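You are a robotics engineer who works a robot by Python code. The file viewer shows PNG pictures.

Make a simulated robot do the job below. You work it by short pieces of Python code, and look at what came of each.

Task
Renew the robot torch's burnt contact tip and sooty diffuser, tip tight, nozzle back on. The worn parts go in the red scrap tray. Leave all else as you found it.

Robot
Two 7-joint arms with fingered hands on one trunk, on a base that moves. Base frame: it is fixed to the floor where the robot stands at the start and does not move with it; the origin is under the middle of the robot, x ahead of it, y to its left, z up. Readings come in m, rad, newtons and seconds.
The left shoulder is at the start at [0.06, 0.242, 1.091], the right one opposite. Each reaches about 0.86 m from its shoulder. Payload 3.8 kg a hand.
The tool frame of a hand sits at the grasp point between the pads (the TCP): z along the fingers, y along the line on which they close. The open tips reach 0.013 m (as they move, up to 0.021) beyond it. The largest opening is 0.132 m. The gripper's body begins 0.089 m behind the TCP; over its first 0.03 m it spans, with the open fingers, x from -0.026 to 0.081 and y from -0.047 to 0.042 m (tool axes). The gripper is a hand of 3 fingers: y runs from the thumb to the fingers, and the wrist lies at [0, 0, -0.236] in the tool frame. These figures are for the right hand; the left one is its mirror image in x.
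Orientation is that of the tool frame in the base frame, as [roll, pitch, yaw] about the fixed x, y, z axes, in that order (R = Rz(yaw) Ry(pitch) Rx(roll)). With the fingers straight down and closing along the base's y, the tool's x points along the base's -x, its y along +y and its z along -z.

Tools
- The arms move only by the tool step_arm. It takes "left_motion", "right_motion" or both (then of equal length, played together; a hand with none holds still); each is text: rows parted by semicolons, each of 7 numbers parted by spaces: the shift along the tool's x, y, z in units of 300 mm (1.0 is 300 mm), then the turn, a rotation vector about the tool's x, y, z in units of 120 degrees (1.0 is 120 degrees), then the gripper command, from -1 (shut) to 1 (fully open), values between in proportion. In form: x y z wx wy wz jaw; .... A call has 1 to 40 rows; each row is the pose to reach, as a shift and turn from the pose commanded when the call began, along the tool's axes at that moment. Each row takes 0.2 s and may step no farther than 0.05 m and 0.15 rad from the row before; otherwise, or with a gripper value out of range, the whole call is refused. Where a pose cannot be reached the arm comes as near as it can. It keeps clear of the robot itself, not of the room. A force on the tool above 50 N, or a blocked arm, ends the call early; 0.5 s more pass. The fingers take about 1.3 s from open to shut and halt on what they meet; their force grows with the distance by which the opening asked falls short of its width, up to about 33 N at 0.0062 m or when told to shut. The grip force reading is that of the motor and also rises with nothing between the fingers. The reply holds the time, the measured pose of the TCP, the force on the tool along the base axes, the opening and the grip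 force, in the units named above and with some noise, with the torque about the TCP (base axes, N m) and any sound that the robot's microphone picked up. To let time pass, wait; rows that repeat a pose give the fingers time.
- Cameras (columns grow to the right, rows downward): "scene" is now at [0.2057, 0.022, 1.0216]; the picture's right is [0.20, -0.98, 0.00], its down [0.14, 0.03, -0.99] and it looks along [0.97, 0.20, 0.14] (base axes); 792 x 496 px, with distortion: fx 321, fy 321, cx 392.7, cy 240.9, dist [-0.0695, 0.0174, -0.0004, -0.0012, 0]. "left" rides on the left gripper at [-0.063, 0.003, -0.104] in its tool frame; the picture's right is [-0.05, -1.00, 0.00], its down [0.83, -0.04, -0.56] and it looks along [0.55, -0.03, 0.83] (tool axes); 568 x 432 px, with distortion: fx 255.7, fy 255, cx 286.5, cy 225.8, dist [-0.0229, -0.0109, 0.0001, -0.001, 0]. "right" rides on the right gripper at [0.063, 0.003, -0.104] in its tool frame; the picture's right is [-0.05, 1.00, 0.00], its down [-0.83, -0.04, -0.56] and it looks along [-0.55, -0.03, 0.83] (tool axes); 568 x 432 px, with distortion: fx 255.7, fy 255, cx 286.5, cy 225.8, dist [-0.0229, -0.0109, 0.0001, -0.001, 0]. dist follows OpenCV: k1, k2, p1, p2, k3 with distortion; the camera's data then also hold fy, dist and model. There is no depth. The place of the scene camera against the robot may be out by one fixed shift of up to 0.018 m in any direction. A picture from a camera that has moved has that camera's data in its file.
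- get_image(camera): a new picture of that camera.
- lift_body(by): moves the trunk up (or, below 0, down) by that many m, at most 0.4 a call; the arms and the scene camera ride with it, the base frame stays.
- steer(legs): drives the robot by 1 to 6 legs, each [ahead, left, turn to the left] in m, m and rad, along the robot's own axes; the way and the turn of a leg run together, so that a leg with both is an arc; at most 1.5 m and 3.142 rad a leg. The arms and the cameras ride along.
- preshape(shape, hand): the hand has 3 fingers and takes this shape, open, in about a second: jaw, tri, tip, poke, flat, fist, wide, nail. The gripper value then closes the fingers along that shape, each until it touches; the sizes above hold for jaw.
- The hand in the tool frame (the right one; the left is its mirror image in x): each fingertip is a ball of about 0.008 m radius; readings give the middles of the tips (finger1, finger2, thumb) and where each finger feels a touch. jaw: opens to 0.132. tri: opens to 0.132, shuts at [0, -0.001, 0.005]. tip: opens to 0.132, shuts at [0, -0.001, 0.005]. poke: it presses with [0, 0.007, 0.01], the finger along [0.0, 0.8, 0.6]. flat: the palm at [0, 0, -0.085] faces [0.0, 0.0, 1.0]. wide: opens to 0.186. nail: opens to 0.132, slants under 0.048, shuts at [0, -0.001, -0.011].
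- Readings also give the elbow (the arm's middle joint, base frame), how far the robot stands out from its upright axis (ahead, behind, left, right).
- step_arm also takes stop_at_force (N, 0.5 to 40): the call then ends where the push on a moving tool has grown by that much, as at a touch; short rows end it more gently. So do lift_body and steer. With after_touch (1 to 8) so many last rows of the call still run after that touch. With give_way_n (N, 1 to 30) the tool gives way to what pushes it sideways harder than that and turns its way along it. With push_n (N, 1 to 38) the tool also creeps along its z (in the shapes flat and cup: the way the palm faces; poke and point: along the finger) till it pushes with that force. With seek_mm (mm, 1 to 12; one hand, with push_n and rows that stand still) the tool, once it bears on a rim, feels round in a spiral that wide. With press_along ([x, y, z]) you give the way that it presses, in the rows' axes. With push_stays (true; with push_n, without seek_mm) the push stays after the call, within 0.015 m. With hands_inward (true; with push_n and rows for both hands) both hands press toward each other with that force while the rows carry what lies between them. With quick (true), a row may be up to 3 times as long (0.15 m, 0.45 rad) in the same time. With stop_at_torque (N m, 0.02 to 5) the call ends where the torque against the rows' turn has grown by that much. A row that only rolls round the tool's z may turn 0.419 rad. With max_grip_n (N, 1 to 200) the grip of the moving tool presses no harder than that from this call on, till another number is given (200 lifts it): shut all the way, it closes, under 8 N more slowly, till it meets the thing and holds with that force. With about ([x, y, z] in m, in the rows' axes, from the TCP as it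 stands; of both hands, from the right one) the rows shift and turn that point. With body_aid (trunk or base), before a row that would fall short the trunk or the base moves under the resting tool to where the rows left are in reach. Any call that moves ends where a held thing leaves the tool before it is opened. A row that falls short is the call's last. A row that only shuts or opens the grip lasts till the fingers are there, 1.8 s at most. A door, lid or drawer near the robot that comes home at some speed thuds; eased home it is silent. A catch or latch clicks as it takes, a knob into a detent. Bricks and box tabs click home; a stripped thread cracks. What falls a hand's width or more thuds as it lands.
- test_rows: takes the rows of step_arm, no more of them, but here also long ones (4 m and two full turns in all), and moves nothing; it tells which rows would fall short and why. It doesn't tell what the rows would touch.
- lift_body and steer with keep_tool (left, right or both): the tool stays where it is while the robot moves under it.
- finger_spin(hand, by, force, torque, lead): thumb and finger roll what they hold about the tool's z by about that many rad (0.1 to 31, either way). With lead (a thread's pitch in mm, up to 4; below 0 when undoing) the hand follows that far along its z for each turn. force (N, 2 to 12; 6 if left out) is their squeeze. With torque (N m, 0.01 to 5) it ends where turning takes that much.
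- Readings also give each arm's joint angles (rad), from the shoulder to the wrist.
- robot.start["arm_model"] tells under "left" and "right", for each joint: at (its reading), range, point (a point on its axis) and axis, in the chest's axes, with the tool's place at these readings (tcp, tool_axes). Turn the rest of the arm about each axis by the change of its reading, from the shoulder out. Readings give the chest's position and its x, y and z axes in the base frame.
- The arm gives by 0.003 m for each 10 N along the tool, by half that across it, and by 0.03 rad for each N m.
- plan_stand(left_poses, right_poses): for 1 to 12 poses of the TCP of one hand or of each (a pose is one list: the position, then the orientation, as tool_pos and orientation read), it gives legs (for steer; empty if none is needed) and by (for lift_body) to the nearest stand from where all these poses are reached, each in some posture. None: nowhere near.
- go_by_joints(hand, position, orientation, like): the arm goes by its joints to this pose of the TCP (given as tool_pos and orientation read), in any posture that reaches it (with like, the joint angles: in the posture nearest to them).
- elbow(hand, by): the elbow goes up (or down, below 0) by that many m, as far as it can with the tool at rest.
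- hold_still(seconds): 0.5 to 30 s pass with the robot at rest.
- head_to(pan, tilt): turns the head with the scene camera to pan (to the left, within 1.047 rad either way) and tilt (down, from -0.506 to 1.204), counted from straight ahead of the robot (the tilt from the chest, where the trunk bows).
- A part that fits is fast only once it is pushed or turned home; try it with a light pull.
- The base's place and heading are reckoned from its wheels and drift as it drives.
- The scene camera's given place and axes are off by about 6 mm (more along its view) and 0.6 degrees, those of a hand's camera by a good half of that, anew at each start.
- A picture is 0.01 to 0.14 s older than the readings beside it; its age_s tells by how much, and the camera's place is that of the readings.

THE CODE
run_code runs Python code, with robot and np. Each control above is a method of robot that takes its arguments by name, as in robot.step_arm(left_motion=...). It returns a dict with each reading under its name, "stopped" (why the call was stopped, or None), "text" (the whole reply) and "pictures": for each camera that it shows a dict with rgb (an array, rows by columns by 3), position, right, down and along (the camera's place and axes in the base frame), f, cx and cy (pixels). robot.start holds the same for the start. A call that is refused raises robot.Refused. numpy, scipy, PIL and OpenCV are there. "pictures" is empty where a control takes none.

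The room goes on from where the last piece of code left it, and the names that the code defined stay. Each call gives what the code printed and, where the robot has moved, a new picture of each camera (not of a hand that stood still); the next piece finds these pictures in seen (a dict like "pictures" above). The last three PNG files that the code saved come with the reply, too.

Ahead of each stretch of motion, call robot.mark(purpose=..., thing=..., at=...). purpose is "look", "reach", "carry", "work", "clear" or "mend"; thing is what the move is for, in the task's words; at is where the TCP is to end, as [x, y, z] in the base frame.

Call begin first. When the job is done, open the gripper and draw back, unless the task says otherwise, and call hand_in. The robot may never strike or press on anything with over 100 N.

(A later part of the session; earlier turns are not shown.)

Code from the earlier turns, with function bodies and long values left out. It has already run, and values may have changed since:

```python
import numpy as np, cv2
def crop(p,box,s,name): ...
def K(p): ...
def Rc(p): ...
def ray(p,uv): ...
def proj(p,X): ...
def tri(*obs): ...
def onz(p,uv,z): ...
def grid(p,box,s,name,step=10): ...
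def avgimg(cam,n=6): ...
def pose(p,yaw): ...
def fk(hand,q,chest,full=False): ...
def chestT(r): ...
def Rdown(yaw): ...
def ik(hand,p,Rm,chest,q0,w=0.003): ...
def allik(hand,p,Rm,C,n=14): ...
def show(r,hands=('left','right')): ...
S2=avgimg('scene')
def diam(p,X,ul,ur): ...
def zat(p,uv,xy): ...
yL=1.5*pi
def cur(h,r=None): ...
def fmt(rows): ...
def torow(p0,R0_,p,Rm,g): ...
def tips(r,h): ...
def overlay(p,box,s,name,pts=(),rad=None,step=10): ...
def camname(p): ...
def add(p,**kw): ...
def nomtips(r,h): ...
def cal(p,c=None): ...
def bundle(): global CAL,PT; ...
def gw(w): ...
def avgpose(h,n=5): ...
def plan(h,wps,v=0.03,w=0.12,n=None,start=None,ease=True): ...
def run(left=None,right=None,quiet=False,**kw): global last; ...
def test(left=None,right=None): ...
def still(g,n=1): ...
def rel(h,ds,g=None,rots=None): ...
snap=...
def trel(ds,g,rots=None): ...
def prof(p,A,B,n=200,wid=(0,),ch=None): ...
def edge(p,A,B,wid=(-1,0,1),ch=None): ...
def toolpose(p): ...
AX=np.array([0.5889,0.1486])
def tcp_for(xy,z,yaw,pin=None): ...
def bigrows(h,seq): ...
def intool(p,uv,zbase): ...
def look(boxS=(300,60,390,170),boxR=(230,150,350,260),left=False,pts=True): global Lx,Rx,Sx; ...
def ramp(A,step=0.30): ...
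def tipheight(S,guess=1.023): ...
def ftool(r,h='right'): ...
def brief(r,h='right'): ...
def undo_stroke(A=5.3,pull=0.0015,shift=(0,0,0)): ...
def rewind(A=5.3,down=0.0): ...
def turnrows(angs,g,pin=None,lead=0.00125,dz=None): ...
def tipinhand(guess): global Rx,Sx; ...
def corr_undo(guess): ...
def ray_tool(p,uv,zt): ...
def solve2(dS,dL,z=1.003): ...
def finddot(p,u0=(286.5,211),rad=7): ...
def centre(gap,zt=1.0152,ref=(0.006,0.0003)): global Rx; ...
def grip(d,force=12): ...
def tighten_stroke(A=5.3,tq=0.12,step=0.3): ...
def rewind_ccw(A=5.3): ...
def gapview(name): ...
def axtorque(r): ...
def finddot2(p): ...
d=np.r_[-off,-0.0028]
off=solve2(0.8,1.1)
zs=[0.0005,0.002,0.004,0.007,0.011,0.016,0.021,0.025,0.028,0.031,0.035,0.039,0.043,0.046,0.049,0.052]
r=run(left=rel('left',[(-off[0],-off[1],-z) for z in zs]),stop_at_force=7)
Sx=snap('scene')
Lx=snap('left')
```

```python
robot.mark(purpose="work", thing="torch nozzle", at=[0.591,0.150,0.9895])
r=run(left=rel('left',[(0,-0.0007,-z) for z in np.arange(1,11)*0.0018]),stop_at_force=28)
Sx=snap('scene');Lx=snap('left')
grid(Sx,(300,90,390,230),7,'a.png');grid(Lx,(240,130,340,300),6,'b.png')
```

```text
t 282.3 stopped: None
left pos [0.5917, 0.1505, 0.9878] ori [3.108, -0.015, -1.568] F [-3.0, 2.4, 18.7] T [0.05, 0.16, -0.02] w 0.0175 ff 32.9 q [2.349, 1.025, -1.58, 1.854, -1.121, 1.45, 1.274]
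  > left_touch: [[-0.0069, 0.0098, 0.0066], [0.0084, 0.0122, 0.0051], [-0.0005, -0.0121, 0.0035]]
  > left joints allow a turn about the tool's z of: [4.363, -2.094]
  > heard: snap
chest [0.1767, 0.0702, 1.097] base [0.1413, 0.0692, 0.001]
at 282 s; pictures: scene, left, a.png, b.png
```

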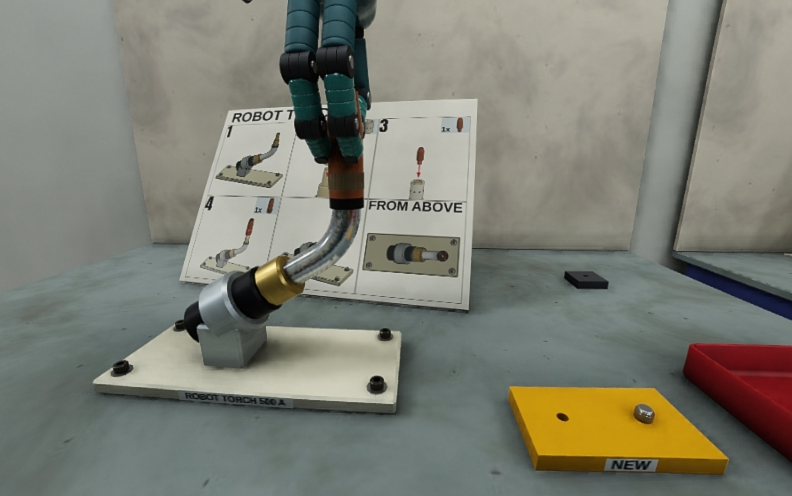

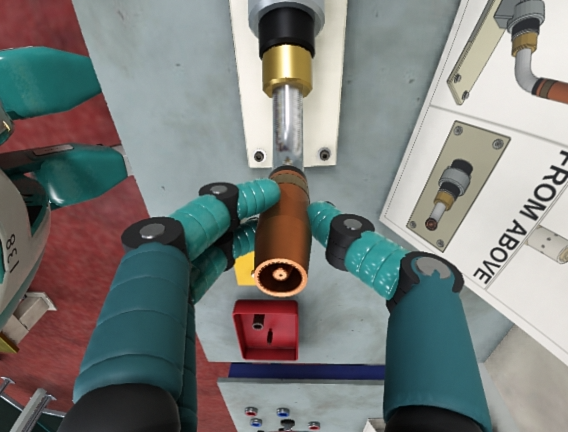

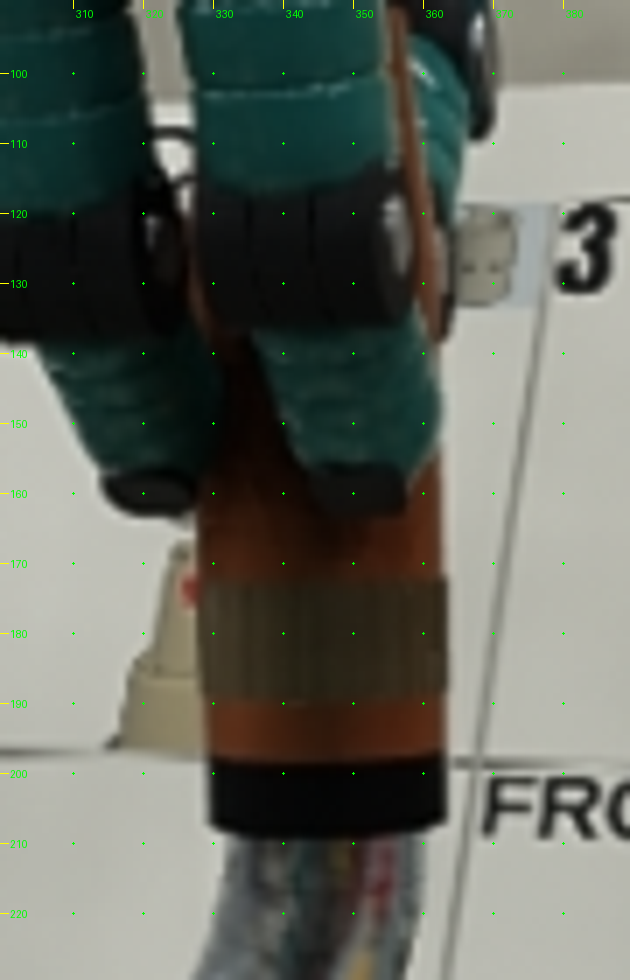

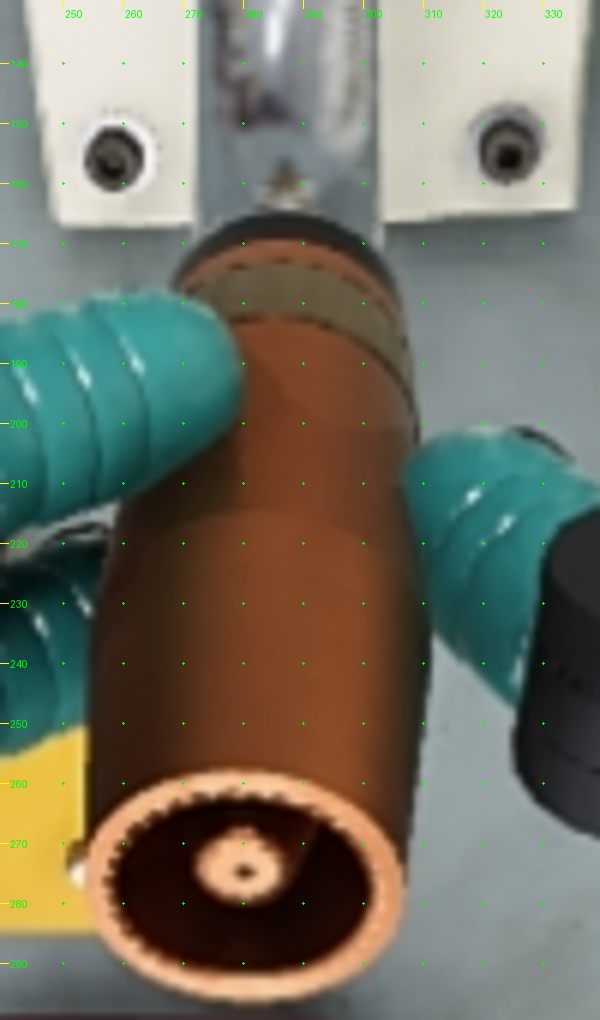

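```python
robot.mark(purpose="clear", thing="torch nozzle", at=[0.53,0.31,1.12])
r=run(left=rel('left',[(0,0,0.003),(0,0,0.007),(0,0,0.007)],g=[-1,-1,gw(0.05)]),quiet=True);brief(r,'left')
p0,Rs=cur('left')
rows=plan('left',[(p0+[0,0.003,0.03],Rs,gw(0.07)),(p0+[-0.003,0.04,0.075],yL,gw(0.1)),((0.54,0.29,1.11),yL,1.0)],v=0.028)
if test(left=rows):
    r=run(left=rows)
    Sx=snap('scene');Lx=snap('left');Rx=snap('right')
    grid(Sx,(300,80,390,230),7,'a.png');grid(Lx,(240,200,400,380),6,'b.png');grid(Rx,(200,20,380,250),5,'c.png')
    c=cal(Sx);u=proj(c,[*AX,1.0245]);top=edge(Sx,u-[0,6],u+[0,4]);u=proj(c,[*AX,0.95]);bt=edge(Sx,u-[0,4],u+[0,4])
    c2=cal(S2);u=proj(c2,[*AX,1.0245]);top2=edge(S2,u-[0,6],u+[0,4]);u=proj(c2,[*AX,0.95]);bt2=edge(S2,u-[0,4],u+[0,4])
    print('now',zat(c,top,AX)[2],zat(c,bt,AX)[2],'start',zat(c2,top2,AX)[2],zat(c2,bt2,AX)[2])
```

```text
t 284.8 None pos [0.5916, 0.1512, 0.985] yaw -1.567 Ftool [-0.6 -0.4  0.2] Tz 0.0 ff 0.0 touch None []
every row is in reach
left fingertips at the last pose, as now bent (base frame): [[0.507, 0.302, 1.105], [0.506, 0.278, 1.105], [0.574, 0.29, 1.106]]
t 287.2 stopped: None
left pos [0.5421, 0.2912, 1.1105] ori [-3.14, 0.005, -1.578] F [-0.5, -0.2, 0.5] T [0.02, -0.03, 0.02] w 0.1318 ff 0.0 q [2.512, 1.459, -1.459, 1.962, -0.972, 1.789, 1.086]
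  > left joints allow a turn about the tool's z of: [4.189, -1.92]
chest [0.178, 0.0684, 1.0978] base [0.1413, 0.0692, 0.001]
now 1.0252 0.9481 start 1.0254 0.948
at 287 s; pictures: scene, left, a.png, b.png, c.png
```

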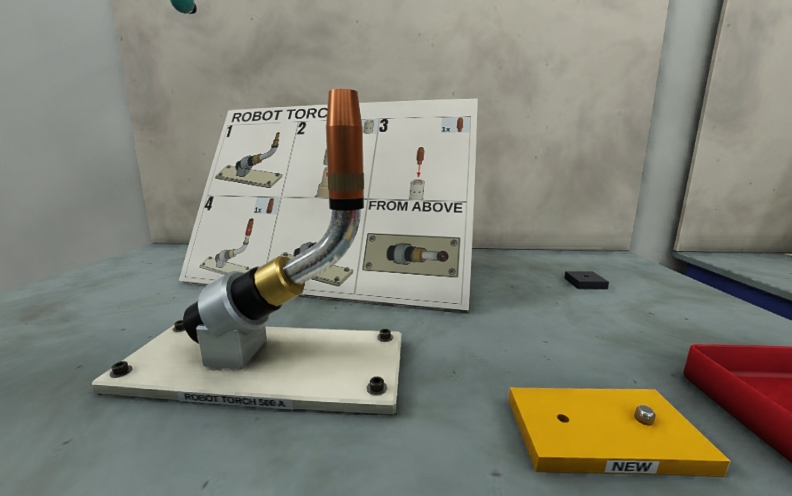

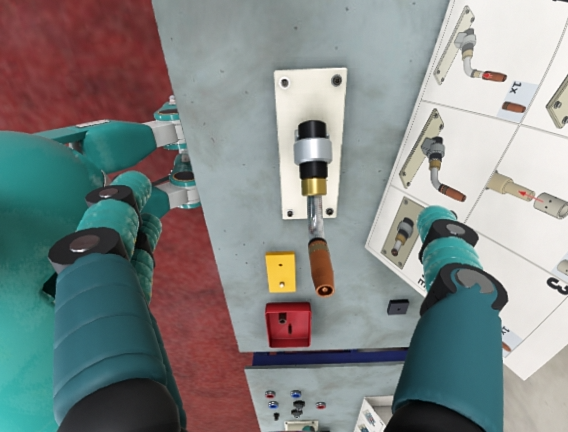

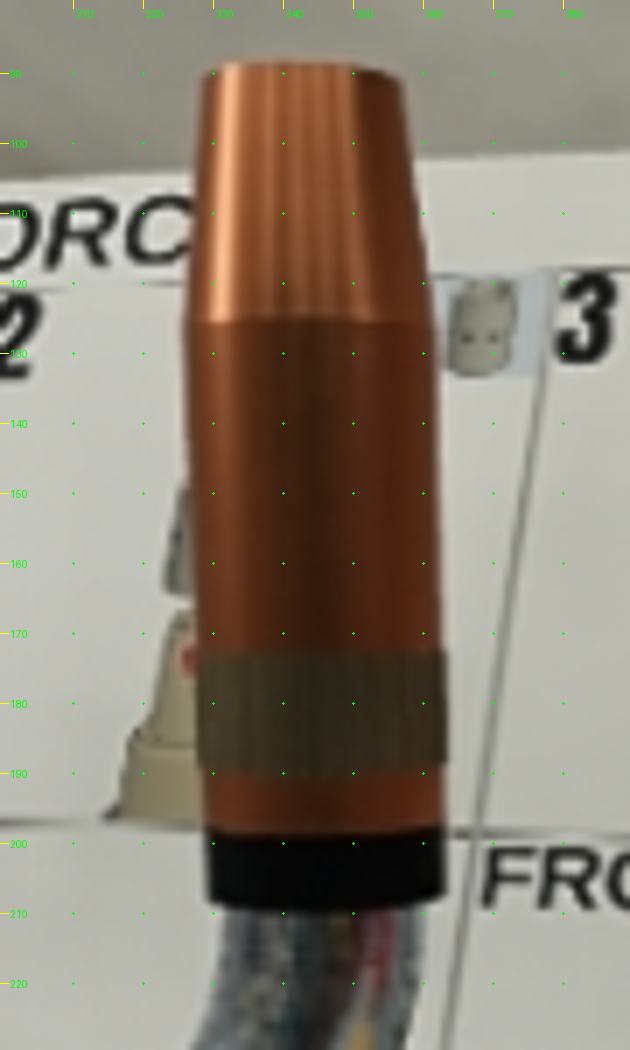

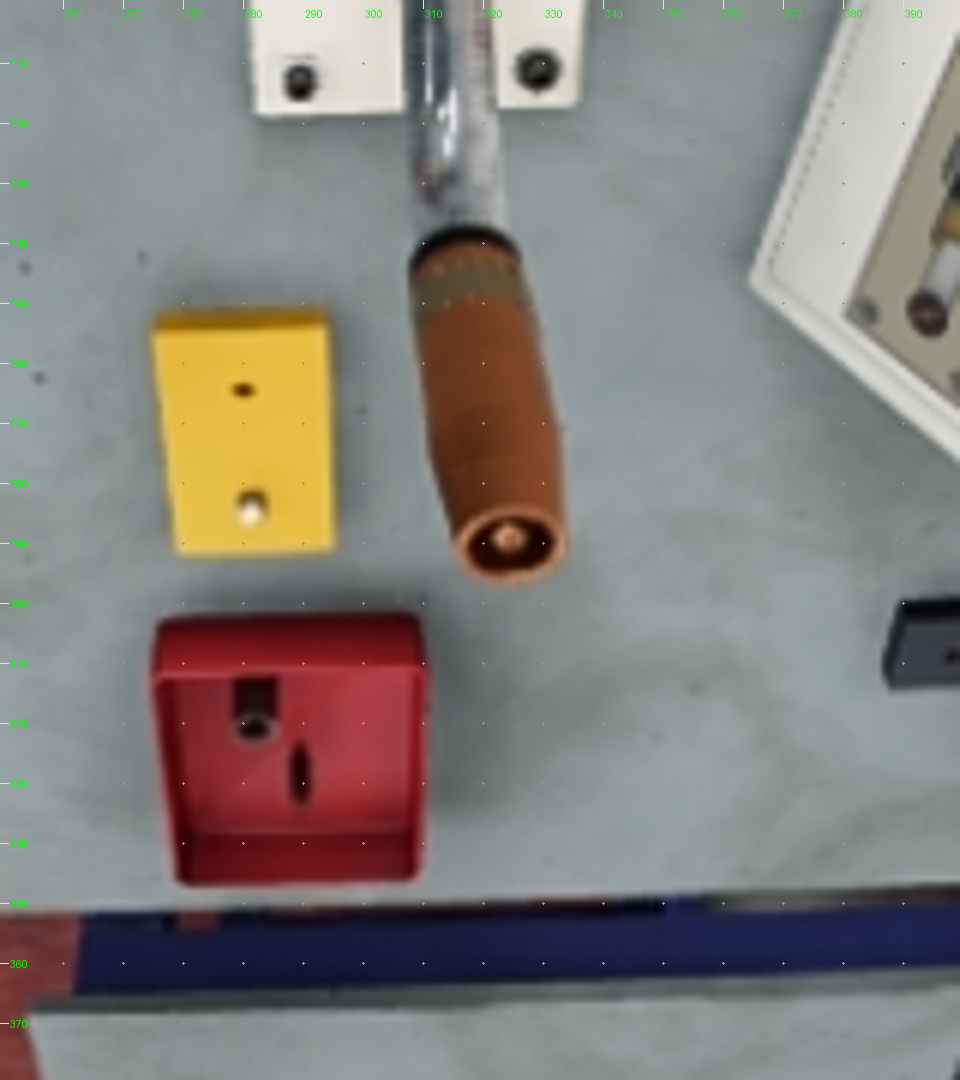

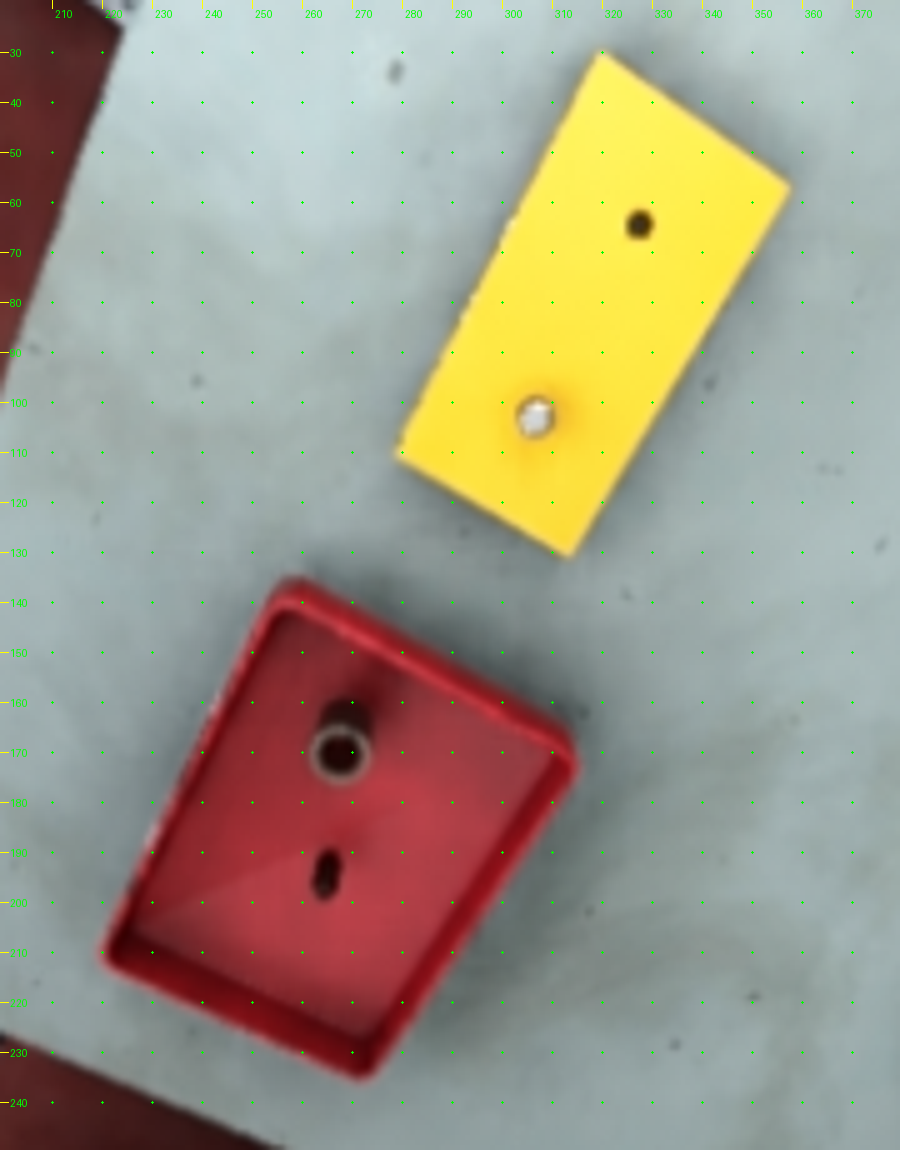

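Request:
hand_in()

```text
Handed in.
```

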